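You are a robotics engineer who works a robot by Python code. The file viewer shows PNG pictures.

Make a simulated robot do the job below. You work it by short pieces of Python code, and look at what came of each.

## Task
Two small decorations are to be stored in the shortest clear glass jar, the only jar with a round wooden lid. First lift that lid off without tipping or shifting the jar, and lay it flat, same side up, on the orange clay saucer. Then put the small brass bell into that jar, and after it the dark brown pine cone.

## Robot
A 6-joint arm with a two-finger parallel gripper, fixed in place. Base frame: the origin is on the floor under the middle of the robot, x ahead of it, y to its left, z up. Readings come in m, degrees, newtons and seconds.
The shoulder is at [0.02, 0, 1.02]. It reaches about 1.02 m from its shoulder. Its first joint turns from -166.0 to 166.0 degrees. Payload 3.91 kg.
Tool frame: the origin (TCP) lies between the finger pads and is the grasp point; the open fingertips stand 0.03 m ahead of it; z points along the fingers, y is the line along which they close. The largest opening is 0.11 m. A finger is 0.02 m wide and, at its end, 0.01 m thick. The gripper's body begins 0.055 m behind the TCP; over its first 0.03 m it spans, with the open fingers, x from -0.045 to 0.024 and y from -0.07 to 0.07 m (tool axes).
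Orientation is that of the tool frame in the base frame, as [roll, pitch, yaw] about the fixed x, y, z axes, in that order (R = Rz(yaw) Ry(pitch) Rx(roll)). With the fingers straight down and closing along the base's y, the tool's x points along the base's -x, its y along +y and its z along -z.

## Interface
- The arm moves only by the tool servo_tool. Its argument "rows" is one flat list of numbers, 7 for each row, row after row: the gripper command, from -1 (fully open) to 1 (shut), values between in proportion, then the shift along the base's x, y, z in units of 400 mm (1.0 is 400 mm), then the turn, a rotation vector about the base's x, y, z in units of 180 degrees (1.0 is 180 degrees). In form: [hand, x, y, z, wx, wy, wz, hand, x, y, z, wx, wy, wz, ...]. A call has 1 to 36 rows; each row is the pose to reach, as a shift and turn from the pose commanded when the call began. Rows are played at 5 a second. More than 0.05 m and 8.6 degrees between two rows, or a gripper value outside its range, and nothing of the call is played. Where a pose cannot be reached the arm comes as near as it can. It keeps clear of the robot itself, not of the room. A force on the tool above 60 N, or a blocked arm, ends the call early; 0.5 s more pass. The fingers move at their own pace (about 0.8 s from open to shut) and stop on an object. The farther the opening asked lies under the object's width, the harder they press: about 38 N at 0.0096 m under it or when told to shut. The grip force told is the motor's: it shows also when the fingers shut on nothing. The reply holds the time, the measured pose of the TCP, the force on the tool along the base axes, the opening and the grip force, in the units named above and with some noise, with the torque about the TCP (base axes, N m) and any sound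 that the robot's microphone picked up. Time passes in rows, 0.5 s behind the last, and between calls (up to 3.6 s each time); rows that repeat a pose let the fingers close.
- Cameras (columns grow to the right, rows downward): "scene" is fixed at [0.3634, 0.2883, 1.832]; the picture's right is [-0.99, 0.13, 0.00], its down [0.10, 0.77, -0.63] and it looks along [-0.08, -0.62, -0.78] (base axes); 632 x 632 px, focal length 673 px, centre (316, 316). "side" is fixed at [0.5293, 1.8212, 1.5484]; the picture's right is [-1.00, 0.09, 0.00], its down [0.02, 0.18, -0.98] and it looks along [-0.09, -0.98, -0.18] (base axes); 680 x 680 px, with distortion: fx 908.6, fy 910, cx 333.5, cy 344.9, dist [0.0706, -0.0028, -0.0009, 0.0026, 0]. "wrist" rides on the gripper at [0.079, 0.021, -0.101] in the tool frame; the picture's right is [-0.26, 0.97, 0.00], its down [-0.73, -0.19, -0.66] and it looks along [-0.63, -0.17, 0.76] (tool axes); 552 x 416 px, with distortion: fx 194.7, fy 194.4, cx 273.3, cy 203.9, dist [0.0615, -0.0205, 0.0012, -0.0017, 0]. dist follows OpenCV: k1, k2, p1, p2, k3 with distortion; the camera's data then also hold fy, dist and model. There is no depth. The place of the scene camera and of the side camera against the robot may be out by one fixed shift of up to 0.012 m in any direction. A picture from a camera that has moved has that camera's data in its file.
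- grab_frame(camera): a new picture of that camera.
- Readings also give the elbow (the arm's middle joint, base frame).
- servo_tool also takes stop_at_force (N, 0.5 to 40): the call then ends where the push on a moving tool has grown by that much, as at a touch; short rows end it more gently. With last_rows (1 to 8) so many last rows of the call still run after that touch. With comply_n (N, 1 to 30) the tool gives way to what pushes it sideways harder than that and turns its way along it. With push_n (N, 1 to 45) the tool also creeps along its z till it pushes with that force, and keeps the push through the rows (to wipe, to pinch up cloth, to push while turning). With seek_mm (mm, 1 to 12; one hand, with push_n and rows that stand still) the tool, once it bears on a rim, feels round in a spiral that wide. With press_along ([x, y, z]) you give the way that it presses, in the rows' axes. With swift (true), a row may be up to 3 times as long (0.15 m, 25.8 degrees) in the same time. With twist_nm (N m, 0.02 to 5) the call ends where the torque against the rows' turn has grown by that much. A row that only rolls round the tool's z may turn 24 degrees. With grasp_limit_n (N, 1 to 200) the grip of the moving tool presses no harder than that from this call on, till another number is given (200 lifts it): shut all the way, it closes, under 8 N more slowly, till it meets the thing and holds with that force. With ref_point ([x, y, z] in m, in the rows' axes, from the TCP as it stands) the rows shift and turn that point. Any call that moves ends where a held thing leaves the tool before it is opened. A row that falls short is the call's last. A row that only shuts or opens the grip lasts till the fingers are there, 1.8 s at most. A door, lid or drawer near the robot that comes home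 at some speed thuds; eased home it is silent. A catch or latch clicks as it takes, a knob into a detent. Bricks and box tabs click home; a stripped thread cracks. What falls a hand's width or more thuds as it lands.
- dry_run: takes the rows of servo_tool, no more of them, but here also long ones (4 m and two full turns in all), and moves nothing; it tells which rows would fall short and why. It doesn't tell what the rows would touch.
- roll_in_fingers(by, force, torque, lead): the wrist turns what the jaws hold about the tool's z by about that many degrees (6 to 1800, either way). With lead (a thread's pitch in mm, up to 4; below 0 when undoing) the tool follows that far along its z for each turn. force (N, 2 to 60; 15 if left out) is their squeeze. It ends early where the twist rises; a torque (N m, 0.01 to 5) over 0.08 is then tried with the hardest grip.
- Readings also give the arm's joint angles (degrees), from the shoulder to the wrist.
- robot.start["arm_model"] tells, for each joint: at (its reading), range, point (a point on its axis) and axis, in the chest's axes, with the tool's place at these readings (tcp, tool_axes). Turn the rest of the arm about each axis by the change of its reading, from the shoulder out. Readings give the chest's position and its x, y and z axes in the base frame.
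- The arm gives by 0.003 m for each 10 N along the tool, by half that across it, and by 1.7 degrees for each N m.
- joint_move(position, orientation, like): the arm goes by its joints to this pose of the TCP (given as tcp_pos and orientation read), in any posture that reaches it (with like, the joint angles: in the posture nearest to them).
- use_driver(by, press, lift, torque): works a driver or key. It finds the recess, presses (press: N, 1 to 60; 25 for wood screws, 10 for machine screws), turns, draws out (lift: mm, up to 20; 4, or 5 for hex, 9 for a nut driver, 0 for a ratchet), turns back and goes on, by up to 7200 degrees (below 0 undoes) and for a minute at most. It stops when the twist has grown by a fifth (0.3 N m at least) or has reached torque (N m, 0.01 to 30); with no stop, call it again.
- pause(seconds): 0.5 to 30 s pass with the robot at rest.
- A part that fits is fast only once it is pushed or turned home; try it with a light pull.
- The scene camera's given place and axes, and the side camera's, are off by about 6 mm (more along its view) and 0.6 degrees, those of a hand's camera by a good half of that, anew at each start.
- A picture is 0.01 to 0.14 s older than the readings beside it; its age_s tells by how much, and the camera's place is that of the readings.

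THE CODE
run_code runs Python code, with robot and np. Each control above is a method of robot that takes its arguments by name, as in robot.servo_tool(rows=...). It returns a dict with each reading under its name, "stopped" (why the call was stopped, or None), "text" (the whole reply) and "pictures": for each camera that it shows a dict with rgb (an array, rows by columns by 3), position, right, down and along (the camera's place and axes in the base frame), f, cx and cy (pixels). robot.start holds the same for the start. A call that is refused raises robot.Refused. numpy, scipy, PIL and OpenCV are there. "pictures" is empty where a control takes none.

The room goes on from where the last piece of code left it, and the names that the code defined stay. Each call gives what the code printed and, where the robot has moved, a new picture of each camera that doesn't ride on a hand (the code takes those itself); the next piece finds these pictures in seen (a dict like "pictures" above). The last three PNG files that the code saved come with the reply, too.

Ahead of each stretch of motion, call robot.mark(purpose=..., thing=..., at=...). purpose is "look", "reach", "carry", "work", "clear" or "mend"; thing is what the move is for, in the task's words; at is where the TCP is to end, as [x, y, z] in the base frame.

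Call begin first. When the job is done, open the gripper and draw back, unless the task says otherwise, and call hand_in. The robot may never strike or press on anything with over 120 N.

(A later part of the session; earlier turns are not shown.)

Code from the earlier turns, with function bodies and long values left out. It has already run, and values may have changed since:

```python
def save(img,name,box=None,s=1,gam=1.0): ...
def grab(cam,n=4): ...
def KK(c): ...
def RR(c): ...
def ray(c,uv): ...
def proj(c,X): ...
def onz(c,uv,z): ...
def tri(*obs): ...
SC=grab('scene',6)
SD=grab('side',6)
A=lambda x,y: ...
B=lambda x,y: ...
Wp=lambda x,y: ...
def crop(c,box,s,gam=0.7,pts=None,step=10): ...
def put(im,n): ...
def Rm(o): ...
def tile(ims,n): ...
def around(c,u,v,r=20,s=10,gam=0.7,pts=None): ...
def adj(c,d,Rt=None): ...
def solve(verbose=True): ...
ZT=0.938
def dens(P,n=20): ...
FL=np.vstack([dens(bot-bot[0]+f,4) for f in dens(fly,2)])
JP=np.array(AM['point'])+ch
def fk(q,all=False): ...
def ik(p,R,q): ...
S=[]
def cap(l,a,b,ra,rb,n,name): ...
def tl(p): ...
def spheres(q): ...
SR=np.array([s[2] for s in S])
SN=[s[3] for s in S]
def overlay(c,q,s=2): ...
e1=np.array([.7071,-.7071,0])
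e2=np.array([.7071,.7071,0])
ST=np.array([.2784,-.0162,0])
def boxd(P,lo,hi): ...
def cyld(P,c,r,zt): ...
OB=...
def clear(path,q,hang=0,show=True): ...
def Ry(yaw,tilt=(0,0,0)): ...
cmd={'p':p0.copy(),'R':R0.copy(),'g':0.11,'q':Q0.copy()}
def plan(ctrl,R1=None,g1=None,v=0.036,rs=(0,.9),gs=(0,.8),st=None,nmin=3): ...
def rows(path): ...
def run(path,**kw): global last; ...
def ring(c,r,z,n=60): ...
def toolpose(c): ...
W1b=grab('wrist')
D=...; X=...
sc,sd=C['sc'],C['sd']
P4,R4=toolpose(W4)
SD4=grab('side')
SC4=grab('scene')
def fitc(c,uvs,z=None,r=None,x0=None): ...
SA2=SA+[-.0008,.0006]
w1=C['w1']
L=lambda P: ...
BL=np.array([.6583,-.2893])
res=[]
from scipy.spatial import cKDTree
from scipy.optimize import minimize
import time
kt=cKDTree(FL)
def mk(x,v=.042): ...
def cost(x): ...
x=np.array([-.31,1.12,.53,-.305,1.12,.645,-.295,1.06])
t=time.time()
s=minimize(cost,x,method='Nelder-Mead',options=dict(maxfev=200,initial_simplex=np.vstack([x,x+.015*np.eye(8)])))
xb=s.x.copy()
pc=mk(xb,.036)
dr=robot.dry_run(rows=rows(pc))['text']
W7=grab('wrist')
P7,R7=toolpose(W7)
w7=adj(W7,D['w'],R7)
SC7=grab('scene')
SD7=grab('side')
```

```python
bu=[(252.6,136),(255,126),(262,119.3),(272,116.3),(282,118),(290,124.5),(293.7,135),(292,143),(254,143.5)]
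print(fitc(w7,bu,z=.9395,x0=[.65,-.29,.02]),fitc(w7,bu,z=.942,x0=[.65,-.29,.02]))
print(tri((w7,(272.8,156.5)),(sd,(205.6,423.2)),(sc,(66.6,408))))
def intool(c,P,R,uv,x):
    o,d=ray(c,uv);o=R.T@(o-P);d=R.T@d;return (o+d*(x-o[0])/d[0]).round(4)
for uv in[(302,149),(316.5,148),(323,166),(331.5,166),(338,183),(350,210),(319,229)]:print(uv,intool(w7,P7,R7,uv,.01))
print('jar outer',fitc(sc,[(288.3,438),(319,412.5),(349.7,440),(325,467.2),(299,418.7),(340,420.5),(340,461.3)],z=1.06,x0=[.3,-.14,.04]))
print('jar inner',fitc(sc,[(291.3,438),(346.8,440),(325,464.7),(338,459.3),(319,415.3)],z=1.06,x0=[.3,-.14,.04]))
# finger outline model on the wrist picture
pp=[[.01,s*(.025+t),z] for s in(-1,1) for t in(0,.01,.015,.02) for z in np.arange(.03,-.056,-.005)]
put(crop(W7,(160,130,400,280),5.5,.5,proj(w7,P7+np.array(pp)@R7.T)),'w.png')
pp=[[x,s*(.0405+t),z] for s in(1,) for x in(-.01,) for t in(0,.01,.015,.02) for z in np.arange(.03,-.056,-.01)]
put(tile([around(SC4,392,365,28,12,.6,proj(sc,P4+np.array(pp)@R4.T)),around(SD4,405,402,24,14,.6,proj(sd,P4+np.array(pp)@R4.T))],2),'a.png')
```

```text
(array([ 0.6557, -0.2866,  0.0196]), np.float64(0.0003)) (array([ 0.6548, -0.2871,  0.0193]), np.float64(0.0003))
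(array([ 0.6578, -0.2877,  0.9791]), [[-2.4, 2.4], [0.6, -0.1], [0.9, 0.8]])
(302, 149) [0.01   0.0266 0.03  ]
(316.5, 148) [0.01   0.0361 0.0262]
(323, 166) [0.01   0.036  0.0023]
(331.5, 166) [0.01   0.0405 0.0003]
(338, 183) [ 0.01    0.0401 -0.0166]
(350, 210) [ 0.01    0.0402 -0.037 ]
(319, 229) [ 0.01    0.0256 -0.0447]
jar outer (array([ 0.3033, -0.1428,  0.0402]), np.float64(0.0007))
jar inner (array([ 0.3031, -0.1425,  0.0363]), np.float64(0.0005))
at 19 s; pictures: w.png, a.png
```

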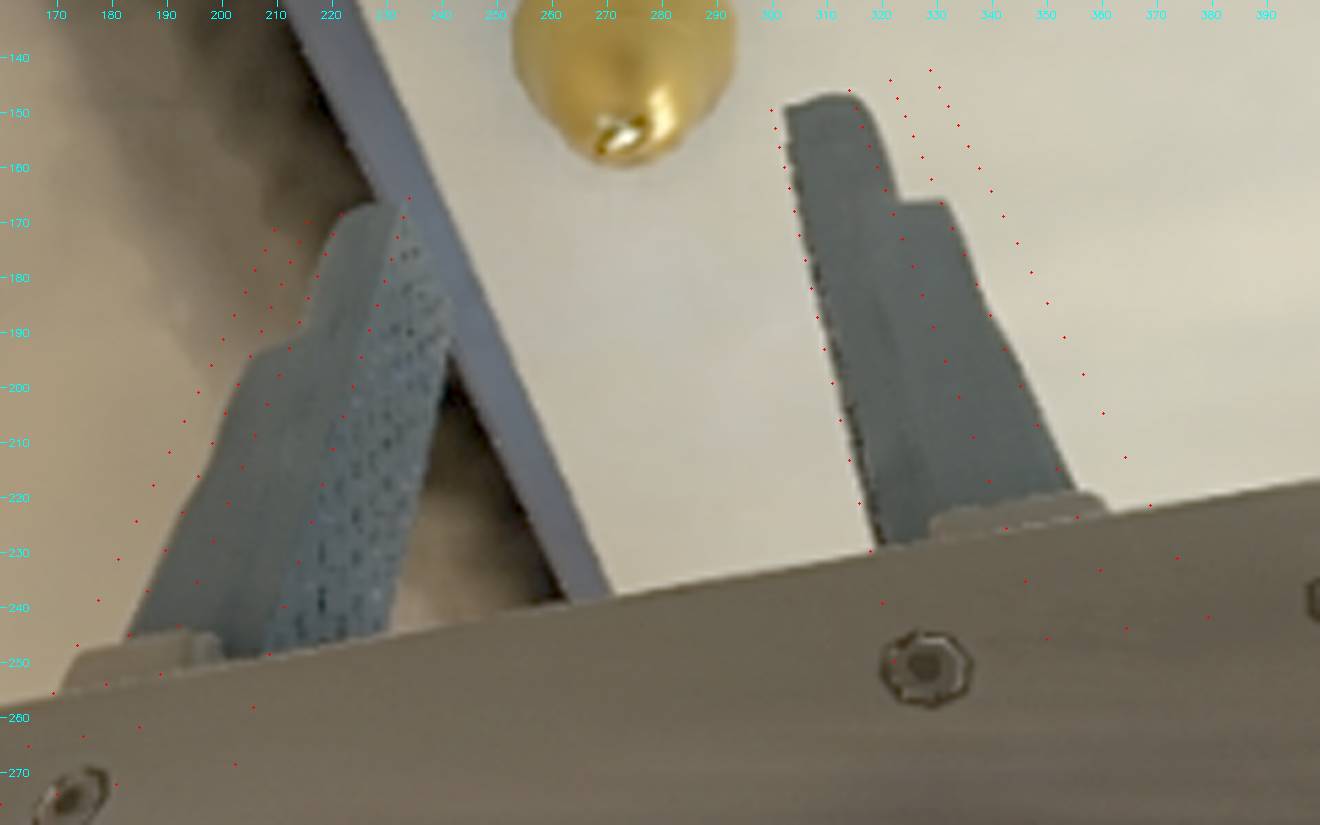

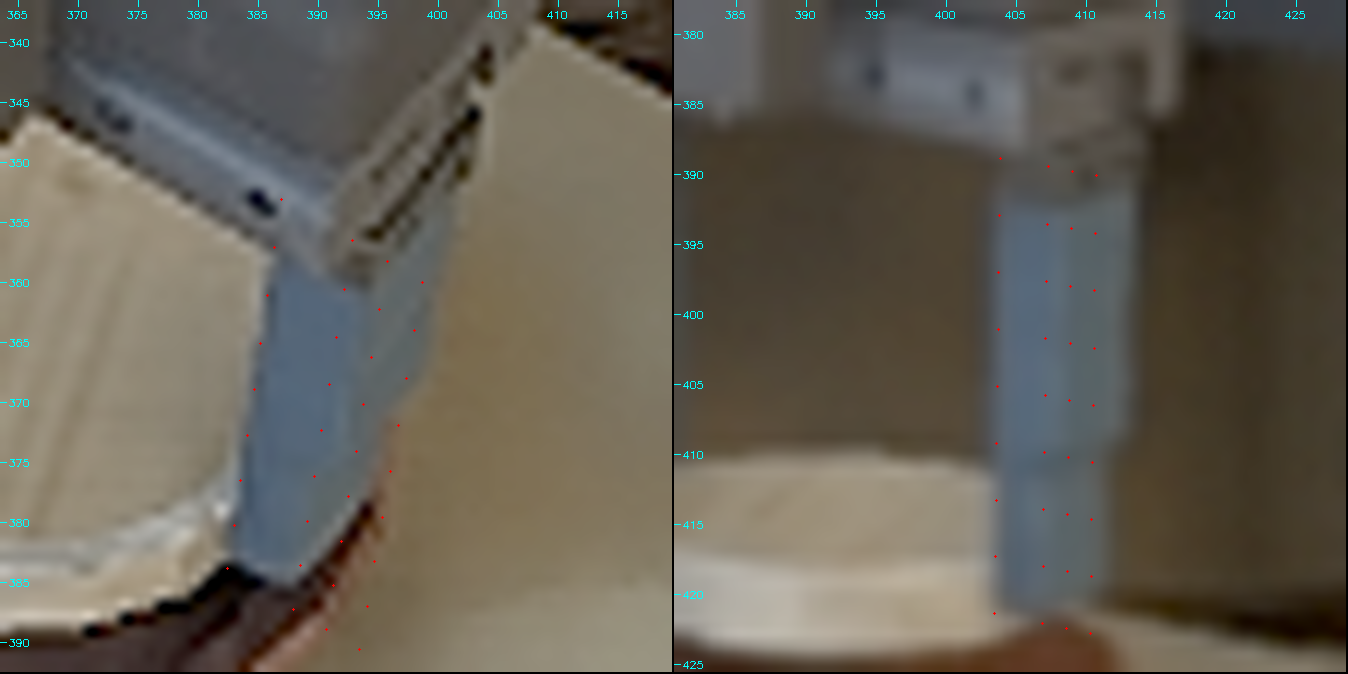

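```python
BG=BL+[-.003,.0004]
pd=plan([[*BG,1.005],[*BG,.9825]],g1=.044,nmin=5);clear(pd,cmd['q'])
r=run(pd)
r=run([(cmd['p'],cmd['R'],0.012)],grasp_limit_n=12)
W8=grab('wrist');P8,R8=toolpose(W8);print(P8)
put(crop(W8,(190,80,350,240),6,.8),'w.png')
put(tile([around(grab('scene'),75,410,50,6),around(grab('side'),207,425,37,8)],2),'a.png')
```

```text
{'flag': (0.042, 'elbow', 0), 'stand': (0.012, 'fore', 4), 'jarA': (0.041, 'cam', 4), 'jarB': (0.184, 'cam', 3), 'jar': (0.098, 'upper', 4), 'cone': (0.15, 'cam', 4), 'wall': (0.029, 'body', 0)} q [ 24.4  52.1   0.   50.    0.   77.9 -69.4]
time: 20.4
tcp_pos: [0.6541, -0.2891, 0.9833]
orientation: [-180.0, -0.1, -135.1]
wrist_force: [0.3, 0.5, -0.6]
torque: [0.01, 0.01, 0.01]
finger_gap: 0.0438
gripper_force: 0.0
joint angles: [24.4, 52.1, 0.0, 50.1, -0.2, 77.9, -69.3]
elbow: [0.3071, -0.1293, 1.301]
joints allow a turn about the tool's z of: [240.0, -100.0]
chest position: [0.0, -0.0005, 1.0192]
chest axes: [[1.0, 0.0, 0.0], [0.0, 1.0, 0.0], [0.0, 0.0, 1.0]]
time: 22.9
tcp_pos: [0.6541, -0.289, 0.9832]
orientation: [-180.0, -0.1, -135.1]
wrist_force: [0.6, 0.0, 0.0]
mean force: [0.0, -0.08, 0.03]
torque: [-0.01, 0.02, 0.01]
finger_gap: 0.0139
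gripper_force: 0.0
joint angles: [24.4, 52.1, 0.0, 50.1, -0.2, 77.9, -69.3]
elbow: [0.3071, -0.1293, 1.301]
joints allow a turn about the tool's z of: [240.0, -100.0]
chest position: [0.0, -0.0005, 1.0192]
chest axes: [[1.0, 0.0, 0.0], [0.0, 1.0, 0.0], [0.0, 0.0, 1.0]]
[ 0.65563607 -0.28726292  0.98311518]
at 23 s; pictures: scene, side, w.png, a.png
```

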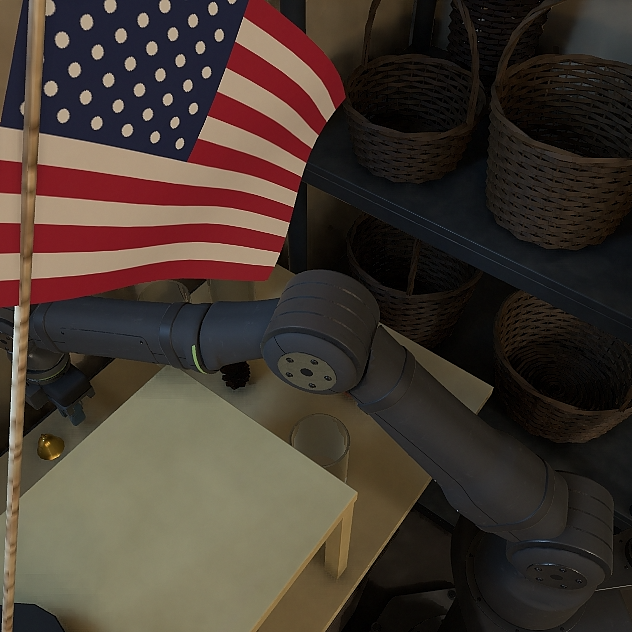

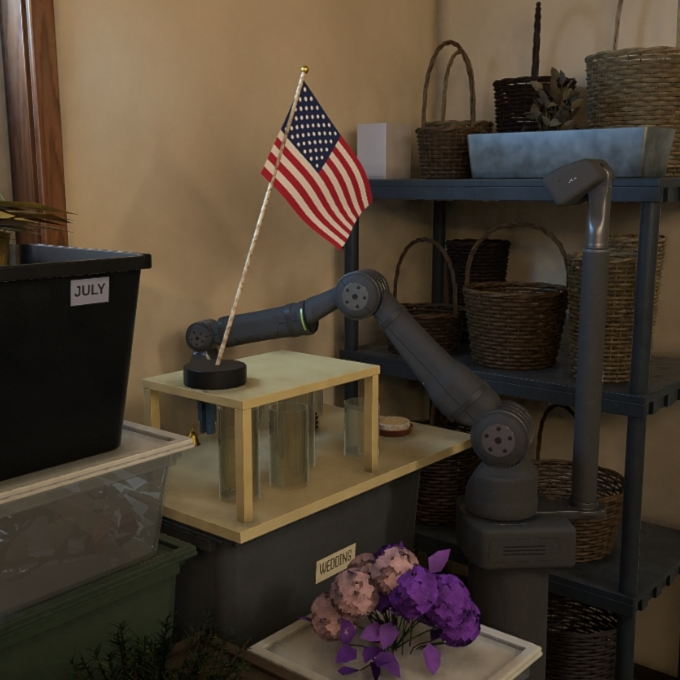

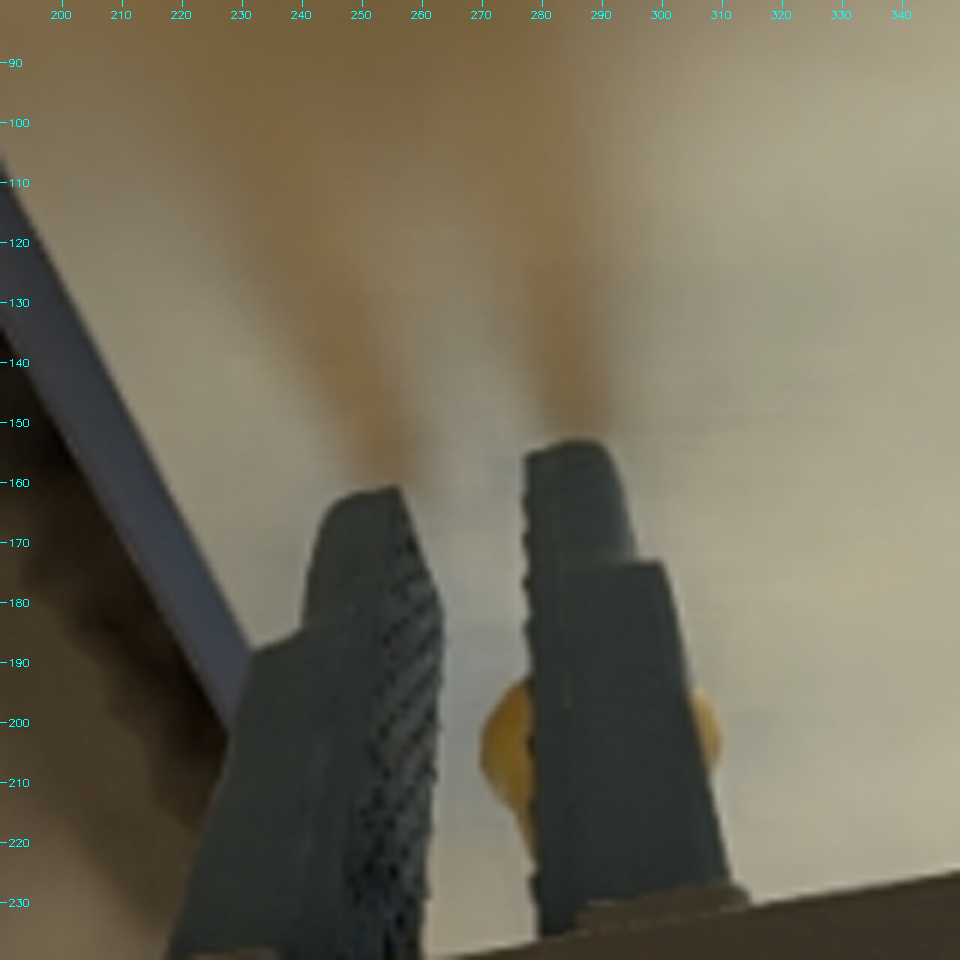

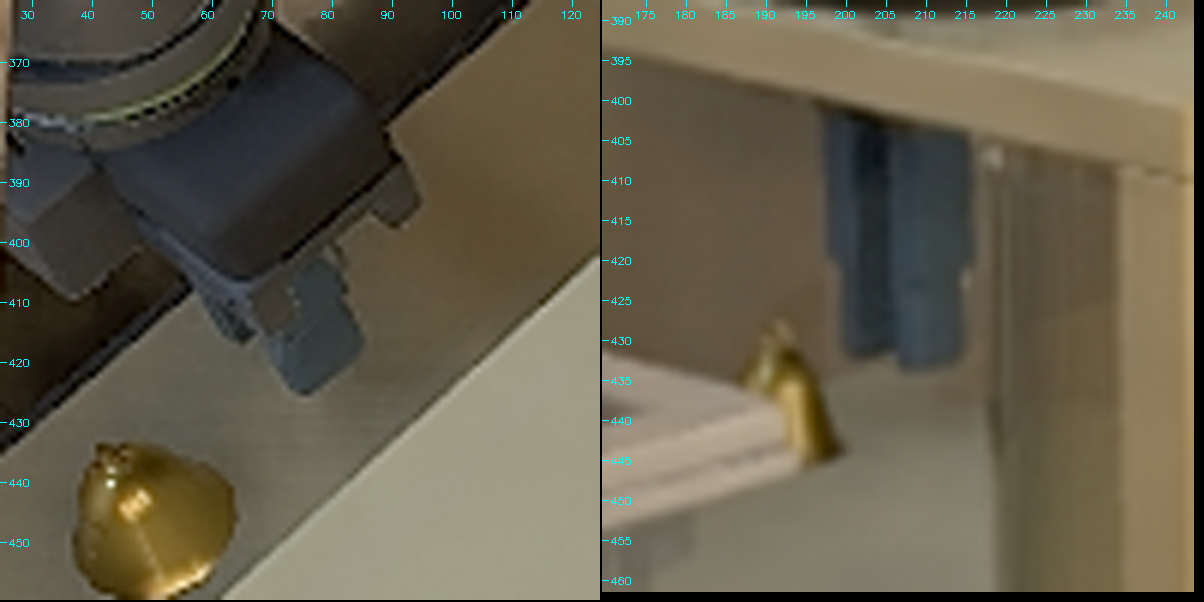

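```python
SC8=grab('scene');SD8=grab('side');W8=grab('wrist');P8,R8=toolpose(W8);w8=adj(W8,D['w'],R8)
old=np.r_[BG+[.0005,.0015],ZT]
tp=np.array([[x,s*y,.03] for x in(-.01,.01) for s in(-1,1) for y in(.007,.017)])
put(tile([around(SC8,60,432,32,10,.7,proj(sc,np.vstack([ring(old,.0195,ZT,20),P8+tp@R8.T]))),around(SD8,200,432,22,14,.7,proj(sd,np.vstack([ring(old,.0195,ZT,20),P8+tp@R8.T])))],2),'a.png')
put(crop(SD8,(170,280,340,390),7),'b.png')
put(crop(W8,(0,0,552,300),2.5,.8,step=20),'w.png')
b0=onz(sc,(75,422),ZT);b1=onz(sc,(50.3,448.5),ZT);print(b0,b1,b1-b0,L(b1))
print(fitc(w8,[(269.8,204),(272,197),(277,193),(305.5,195),(309.7,202),(308.5,207),(272,211)],z=.9395,x0=[.69,-.23,.02]))
```

```text
[ 0.65838562 -0.28957233  0.938     ] [ 0.6907514  -0.24858175  0.938     ] [0.03236578 0.04099058 0.        ] [0.456 0.127]
(array([ 0.688 , -0.2474,  0.0192]), np.float64(0.0004))
at 23 s; pictures: a.png, b.png, w.png
```

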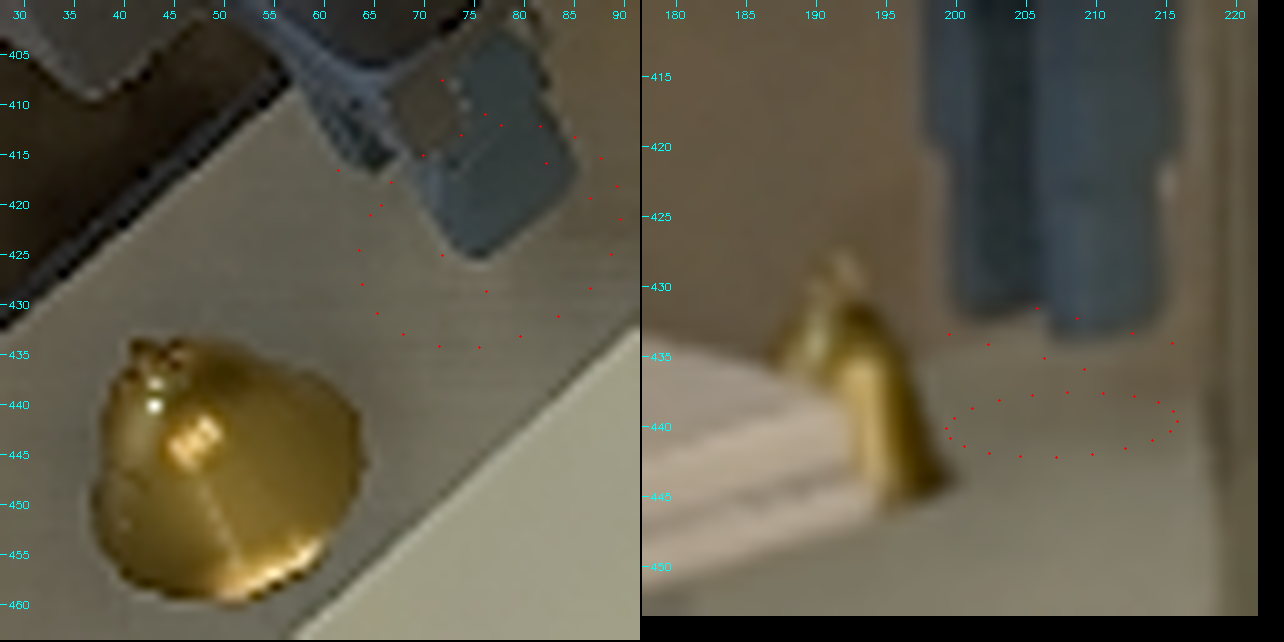

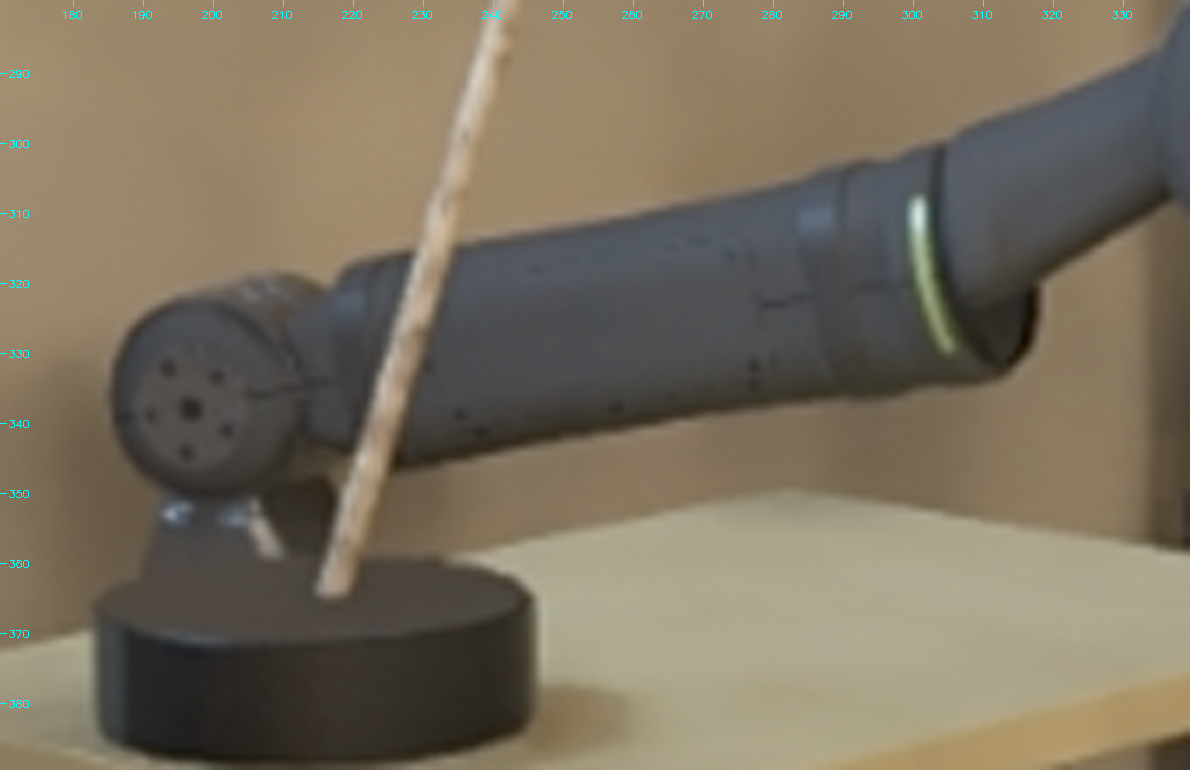

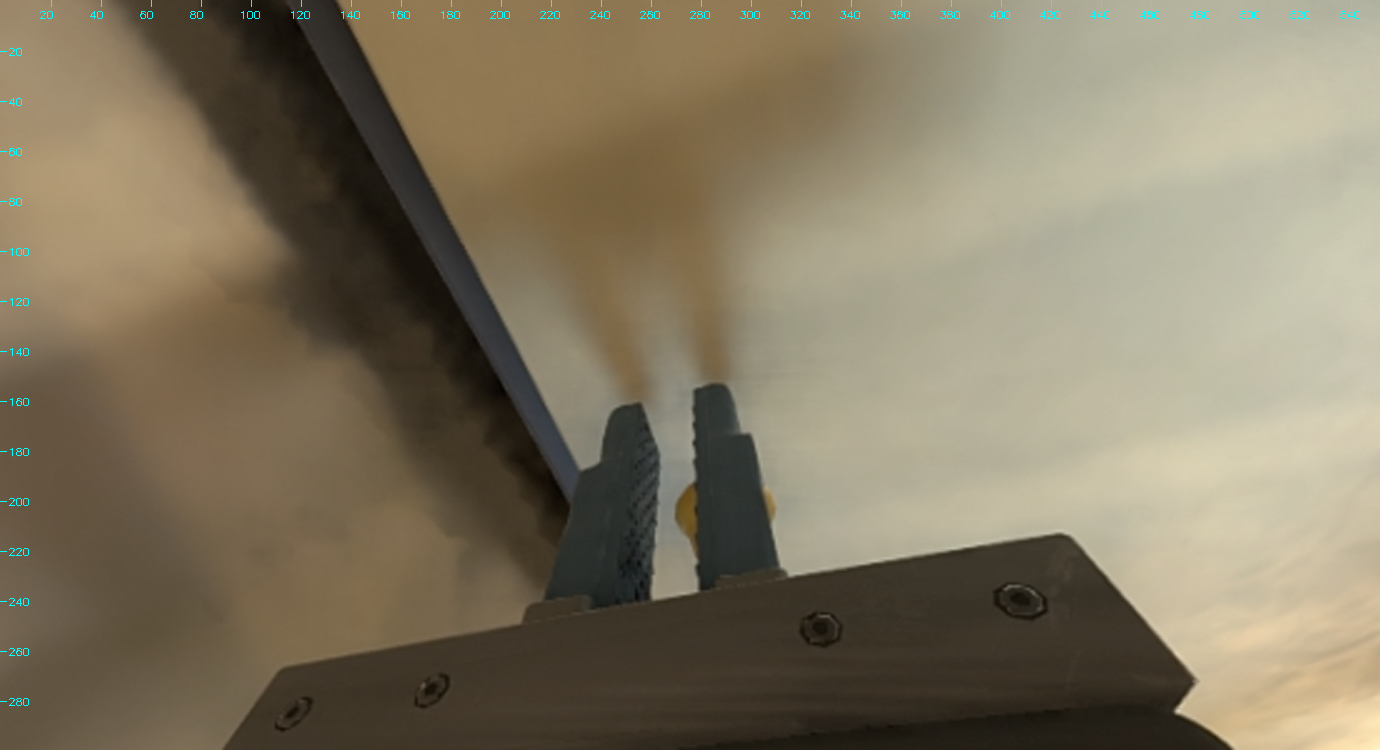

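```python
for t_,a,b in zip(tp,proj(sc,P8+tp@R8.T),proj(sd,P8+tp@R8.T)):print(t_,a.round(1),b.round(1))
bl=dict(SC8);bl['rgb']=((SC8['rgb'].astype(float)+SC['rgb'])/2).astype(np.uint8)
bs_=dict(SD8);bs_['rgb']=((SD8['rgb'].astype(float)+SD['rgb'])/2).astype(np.uint8)
put(tile([around(SC8,73,415,20,14,.6,proj(sc,P8+tp@R8.T)),around(bl,73,415,20,14,.6),around(bs_,206,430,20,14,.6),around(SD7,206,432,12,23,.7)],2),'a.png')
prof=[(0,.0195),(.004,.017),(.008,.0152),(.013,.014),(.018,.0128),(.025,.0103),(.03,.006)]
Bw=tri((w1,(114,243.3)),(w7,(272.8,156.5)));print(Bw)
put(around(W1b,124,232,18,24,.8,proj(w1,np.vstack([ring(Bw[0],r_,Bw[0][2]-.04+z,40) for z,r_ in prof]))),'w.png')
# measured forearm radius
for i,n in enumerate(SN):
    if n=='fore' and S[i][0]==4: SR[i]=.038
cap(4,JP[4],JP[5],.038,.038,20,'fore');SR=np.r_[SR,[.038]*20];SN=[s_[3] for s_ in S]
print('now');clear([(cmd['p'],cmd['R'],.02)],cmd['q'])
B2=BG+[.0324,.0405]
for z in(.98,.975,.97):
  for t_ in(0,10,20): print(z,t_,end=' ');clear([(np.r_[B2,z],Ry(225,e1*t_),.05)],cmd['q'])
```

```text
[-0.01  -0.007  0.03 ] [ 65.6 420.1] [202.3 434.1]
[-0.01  -0.017  0.03 ] [ 61.3 416.6] [199.4 433.4]
[-0.01   0.007  0.03 ] [ 71.7 425. ] [206.2 435.1]
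[-0.01   0.017  0.03 ] [ 76.1 428.6] [209.1 435.9]
[ 0.01  -0.007  0.03 ] [ 76.1 411. ] [208.6 432.3]
[ 0.01  -0.017  0.03 ] [ 71.8 407.5] [205.8 431.6]
[0.01  0.007 0.03 ] [ 82.2 415.8] [212.5 433.3]
[0.01  0.017 0.03 ] [ 86.6 419.3] [215.4 434. ]
(array([ 0.6531, -0.2881,  0.983 ]), [[0.0, 0.0], [-0.0, -0.1]])
now
{'flag': (0.045, 'elbow', 0), 'stand': (0.023, 'fore', 0), 'jarA': (0.041, 'cam', 0), 'jarB': (0.184, 'cam', 0), 'jar': (0.098, 'upper', 0), 'cone': (0.15, 'cam', 0), 'wall': (0.031, 'body', 0)} q [ 24.4  52.1   0.   50.    0.   77.9 -69.4]
0.98 0 {'flag': (0.055, 'elbow', 0), 'stand': (0.014, 'fore', 0), 'jarA': (0.091, 'cam', 0), 'jarB': (0.235, 'cam', 0), 'jar': (0.091, 'upper', 0), 'cone': (0.181, 'cam', 0), 'wall': (0.036, 'body', 0)} q [ 20.4  54.5   0.   46.    0.   79.5 -65.4]
0.98 10 {'flag': (0.047, 'elbow', 0), 'stand': (0.019, 'fore', 0), 'jarA': (0.074, 'cam', 0), 'jarB': (0.218, 'cam', 0), 'jar': (0.097, 'upper', 0), 'cone': (0.162, 'cam', 0), 'wall': (0.036, 'body', 0)} q [ 23.   52.4   0.   50.3   9.7  73.7 -70.5]
0.98 20 {'flag': (0.042, 'elbow', 0), 'stand': (0.016, 'fore', 0), 'jarA': (0.06, 'cam', 0), 'jarB': (0.204, 'cam', 0), 'jar': (0.102, 'upper', 0), 'cone': (0.146, 'cam', 0), 'wall': (0.036, 'body', 0)} q [ 25.7  51.1   0.   54.1  20.2  69.2 -77. ]
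0.975 0 {'flag': (0.056, 'elbow', 0), 'stand': (0.011, 'fore', 0), 'jarA': (0.091, 'cam', 0), 'jarB': (0.235, 'cam', 0), 'jar': (0.09, 'upper', 0), 'cone': (0.179, 'cam', 0), 'wall': (0.036, 'body', 0)} q [ 20.4  54.7   0.   46.4   0.   78.9 -65.4]
0.975 10 {'flag': (0.048, 'elbow', 0), 'stand': (0.016, 'fore', 0), 'jarA': (0.074, 'cam', 0), 'jarB': (0.218, 'cam', 0), 'jar': (0.096, 'upper', 0), 'cone': (0.161, 'cam', 0), 'wall': (0.036, 'body', 0)} q [ 23.   52.7   0.   50.6   9.7  73.2 -70.6]
0.975 20 {'flag': (0.043, 'elbow', 0), 'stand': (0.013, 'fore', 0), 'jarA': (0.06, 'cam', 0), 'jarB': (0.204, 'cam', 0), 'jar': (0.101, 'upper', 0), 'cone': (0.144, 'cam', 0), 'wall': (0.036, 'body', 0)} q [ 25.7  51.3   0.   54.4  20.3  68.7 -77.2]
0.97 0 {'flag': (0.057, 'elbow', 0), 'stand': (0.009, 'fore', 0), 'jarA': (0.091, 'cam', 0), 'jarB': (0.235, 'cam', 0), 'jar': (0.089, 'upper', 0), 'cone': (0.177, 'cam', 0), 'wall': (0.036, 'body', 0)} q [ 20.4  54.9   0.   46.7   0.   78.4 -65.4]
0.97 10 {'flag': (0.049, 'elbow', 0), 'stand': (0.013, 'fore', 0), 'jarA': (0.074, 'cam', 0), 'jarB': (0.218, 'cam', 0), 'jar': (0.096, 'upper', 0), 'cone': (0.159, 'cam', 0), 'wall': (0.036, 'body', 0)} q [ 23.   52.9   0.   50.9   9.7  72.7 -70.6]
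0.97 20 {'flag': (0.044, 'elbow', 0), 'stand': (0.01, 'fore', 0), 'jarA': (0.06, 'cam', 0), 'jarB': (0.204, 'cam', 0), 'jar': (0.1, 'upper', 0), 'cone': (0.143, 'cam', 0), 'wall': (0.036, 'body', 0)} q [ 25.7  51.6   0.   54.7  20.4  68.2 -77.4]
at 23 s; pictures: a.png, w.png
```

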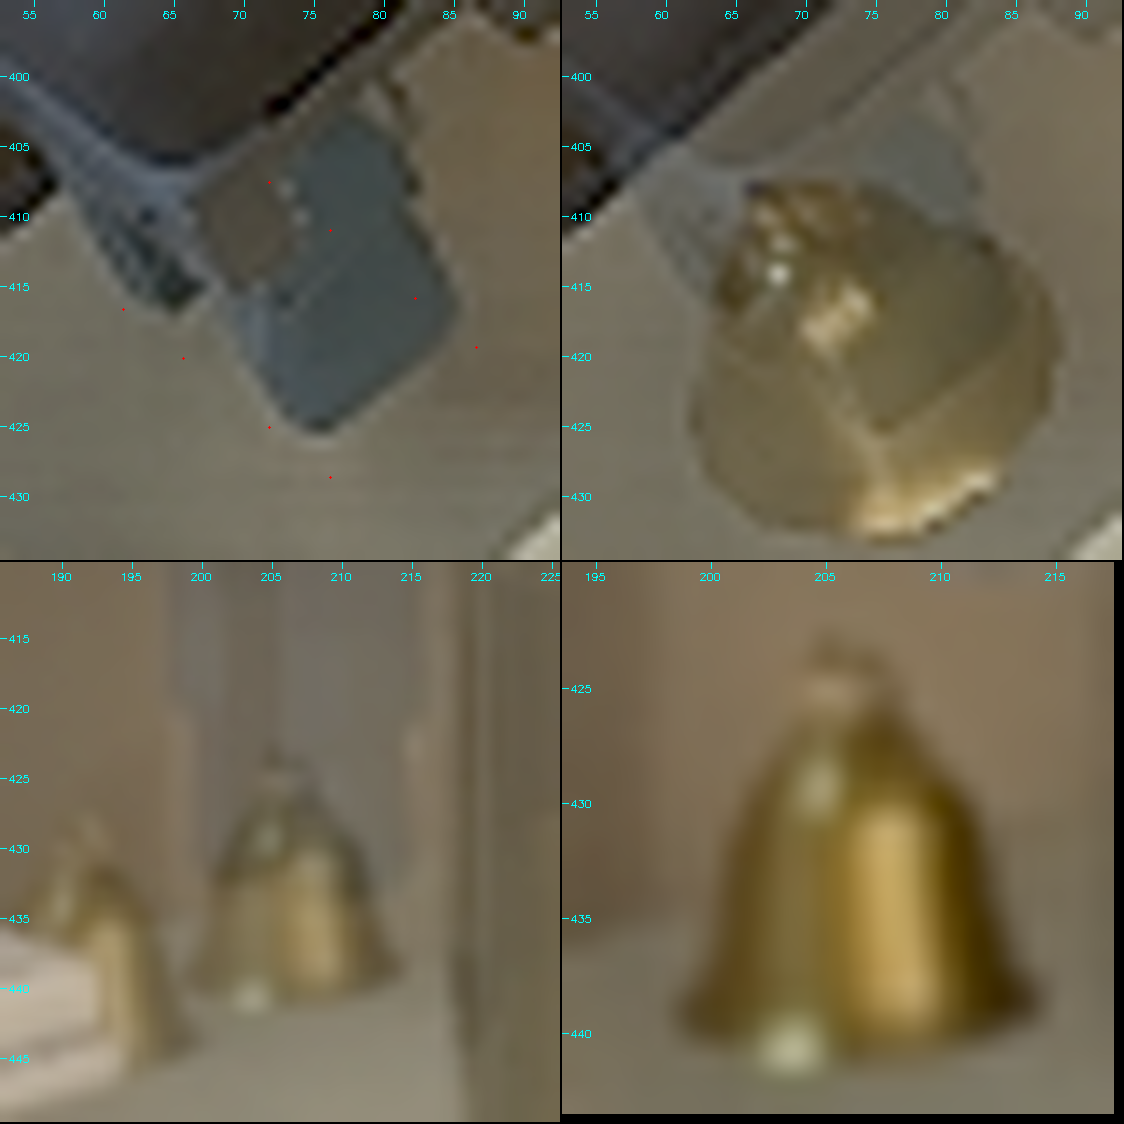

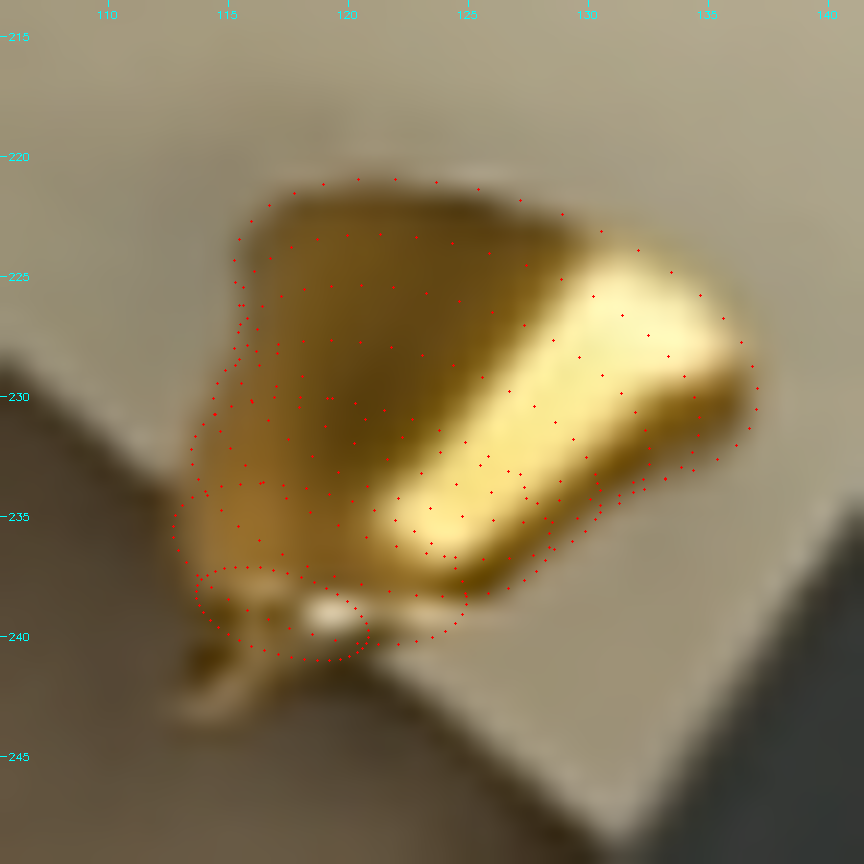

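```python
B2=BG+[.0324,.0405]+e2[:2]*.001
robot.mark(purpose='mend',thing='small brass bell',at=[float(B2[0]),float(B2[1]),.9755])
pe=[(cmd['p'],cmd['R'],.048)]+[(p,R,.048) for p,R,g in plan([[*B2,.9755]],nmin=6)]
clear(pe,cmd['q'])
r=run(pe)
time.sleep(.5)
W9=grab('wrist');P9,R9=toolpose(W9);print(P9);w9=adj(W9,D['w'],R9)
put(crop(W9,(200,100,340,230),7,.8,proj(w9,ring(P9,.0195,.9395))),'w.png')
SC9=grab('scene');SD9=grab('side')
put(tile([around(SC9,50,440,25,12),around(SD9,193,432,20,15)],2),'a.png')
put(crop(SD9,(160,280,340,390),6),'b.png')
```

```text
{'flag': (0.045, 'elbow', 0), 'stand': (0.011, 'fore', 6), 'jarA': (0.041, 'cam', 0), 'jarB': (0.184, 'cam', 0), 'jar': (0.09, 'upper', 6), 'cone': (0.15, 'cam', 0), 'wall': (0.031, 'body', 0)} q [ 20.3  54.8   0.   46.2   0.   79.  -65.3]
time: 25.3
tcp_pos: [0.6875, -0.2467, 0.9756]
orientation: [-180.0, -0.2, -135.1]
wrist_force: [0.4, 0.2, 0.4]
torque: [-0.05, -0.01, -0.01]
finger_gap: 0.0477
gripper_force: 0.1
joint angles: [20.3, 54.8, 0.0, 46.3, -0.3, 79.0, -65.1]
elbow: [0.3261, -0.1109, 1.2842]
joints allow a turn about the tool's z of: [230.0, -100.0]
chest position: [0.0001, -0.0005, 1.0192]
chest axes: [[1.0, 0.0, -0.0001], [0.0, 1.0, 0.0], [0.0001, 0.0, 1.0]]
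[ 0.68920085 -0.24638842  0.97680224]
at 25 s; pictures: scene, side, w.png, a.png, b.png
```

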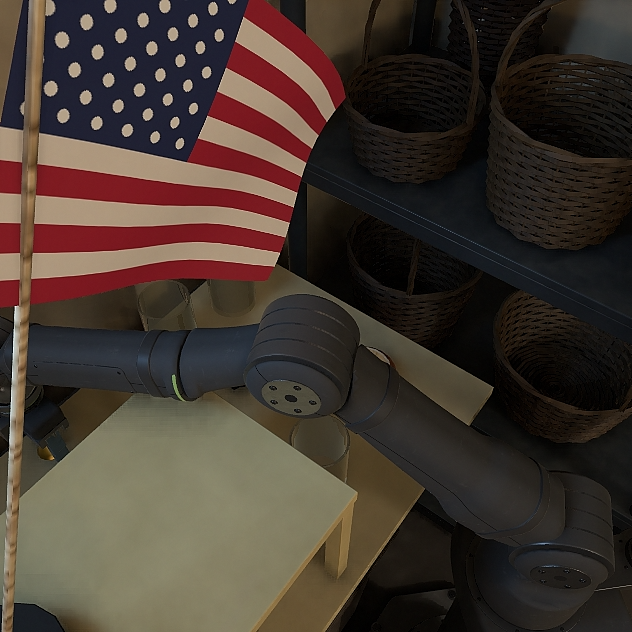

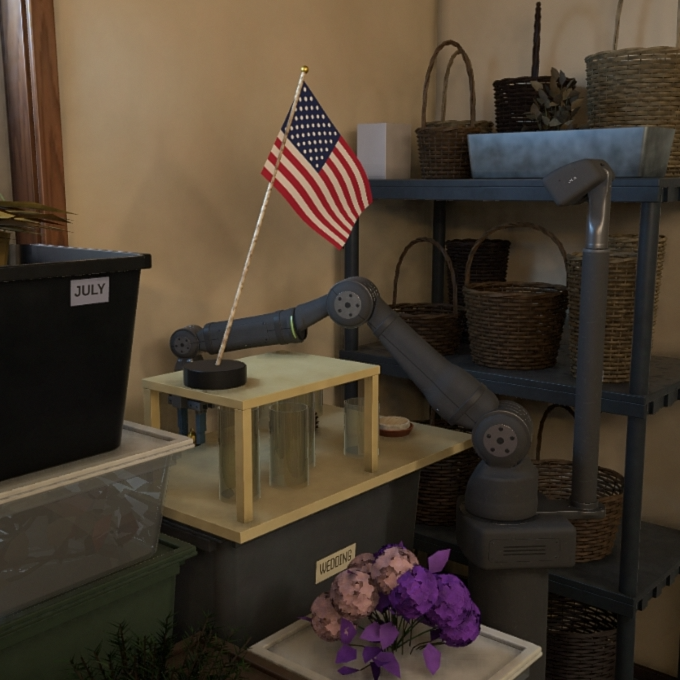

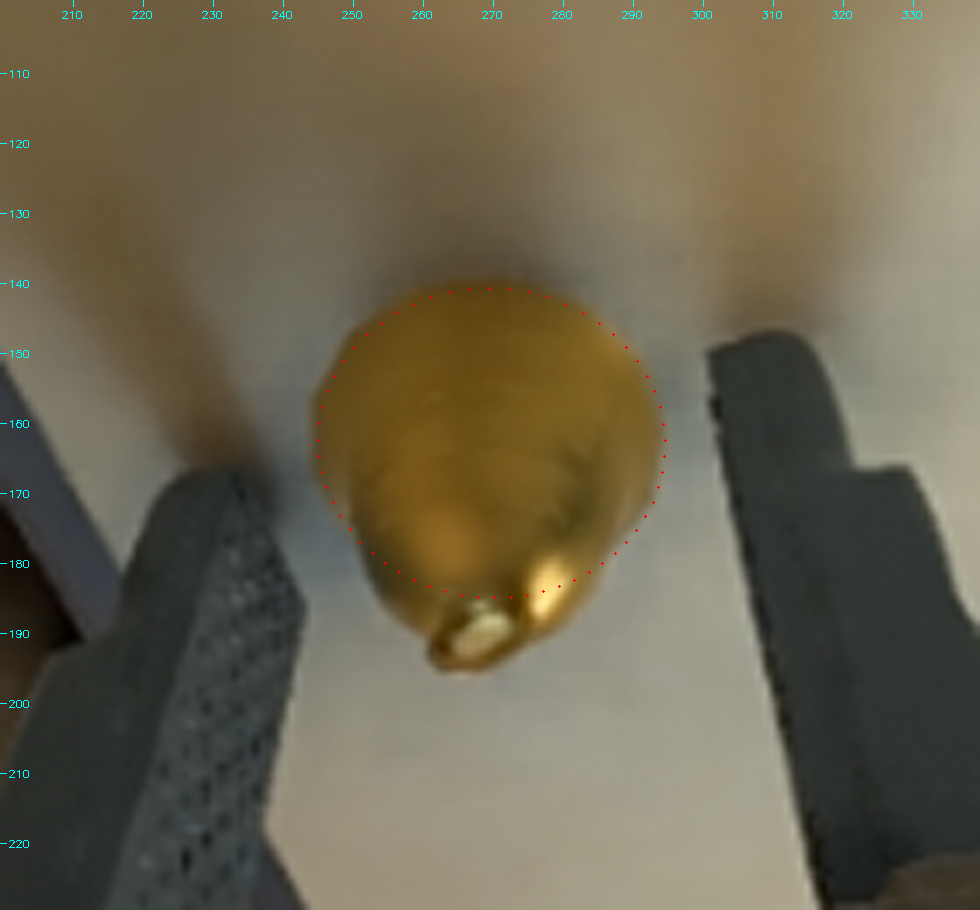

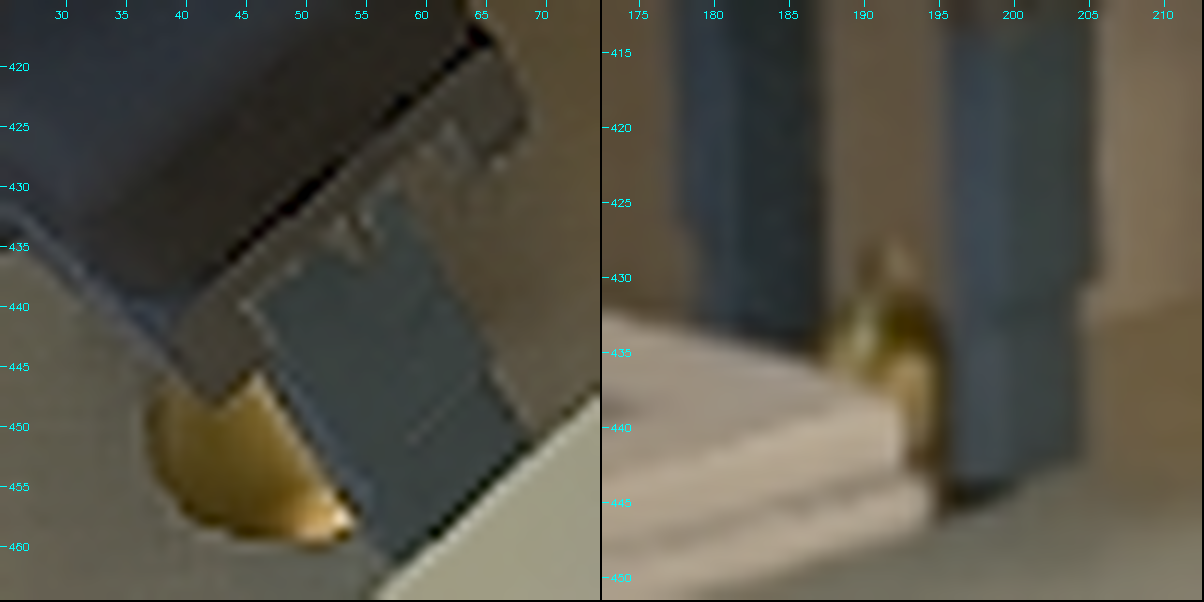

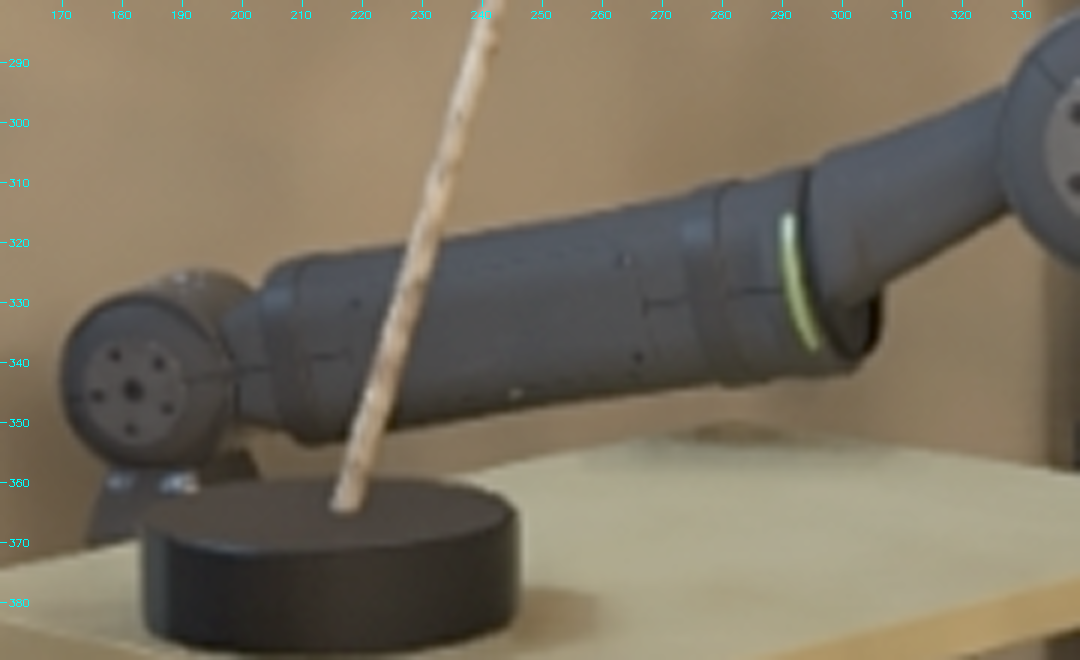

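```python
r=run([(cmd['p'],cmd['R'],0.022)],grasp_limit_n=7)
time.sleep(.5)
W10=grab('wrist');P10,R10=toolpose(W10);print(P10);w10=adj(W10,D['w'],R10)
put(crop(W10,(200,100,340,230),7,.8,proj(w10,ring(P10,.0195,.9395))),'w.png')
put(tile([around(grab('scene'),50,440,25,12),around(grab('side'),193,432,20,15)],2),'a.png')
```

```text
time: 27.1
tcp_pos: [0.6875, -0.2467, 0.9757]
orientation: [-180.0, -0.2, -135.1]
wrist_force: [-0.4, -0.9, 0.0]
mean force: [-0.07, 0.05, 0.17]
torque: [0.0, 0.0, 0.0]
finger_gap: 0.0294
gripper_force: 9.5
joint angles: [20.3, 54.8, 0.0, 46.3, -0.2, 79.0, -65.1]
elbow: [0.3261, -0.1109, 1.2842]
joints allow a turn about the tool's z of: [230.0, -100.0]
chest position: [0.0, -0.0005, 1.0192]
chest axes: [[1.0, 0.0, 0.0], [0.0, 1.0, 0.0], [0.0, 0.0, 1.0]]
[ 0.68914088 -0.24636209  0.97692713]
at 27 s; pictures: scene, side, w.png, a.png
```

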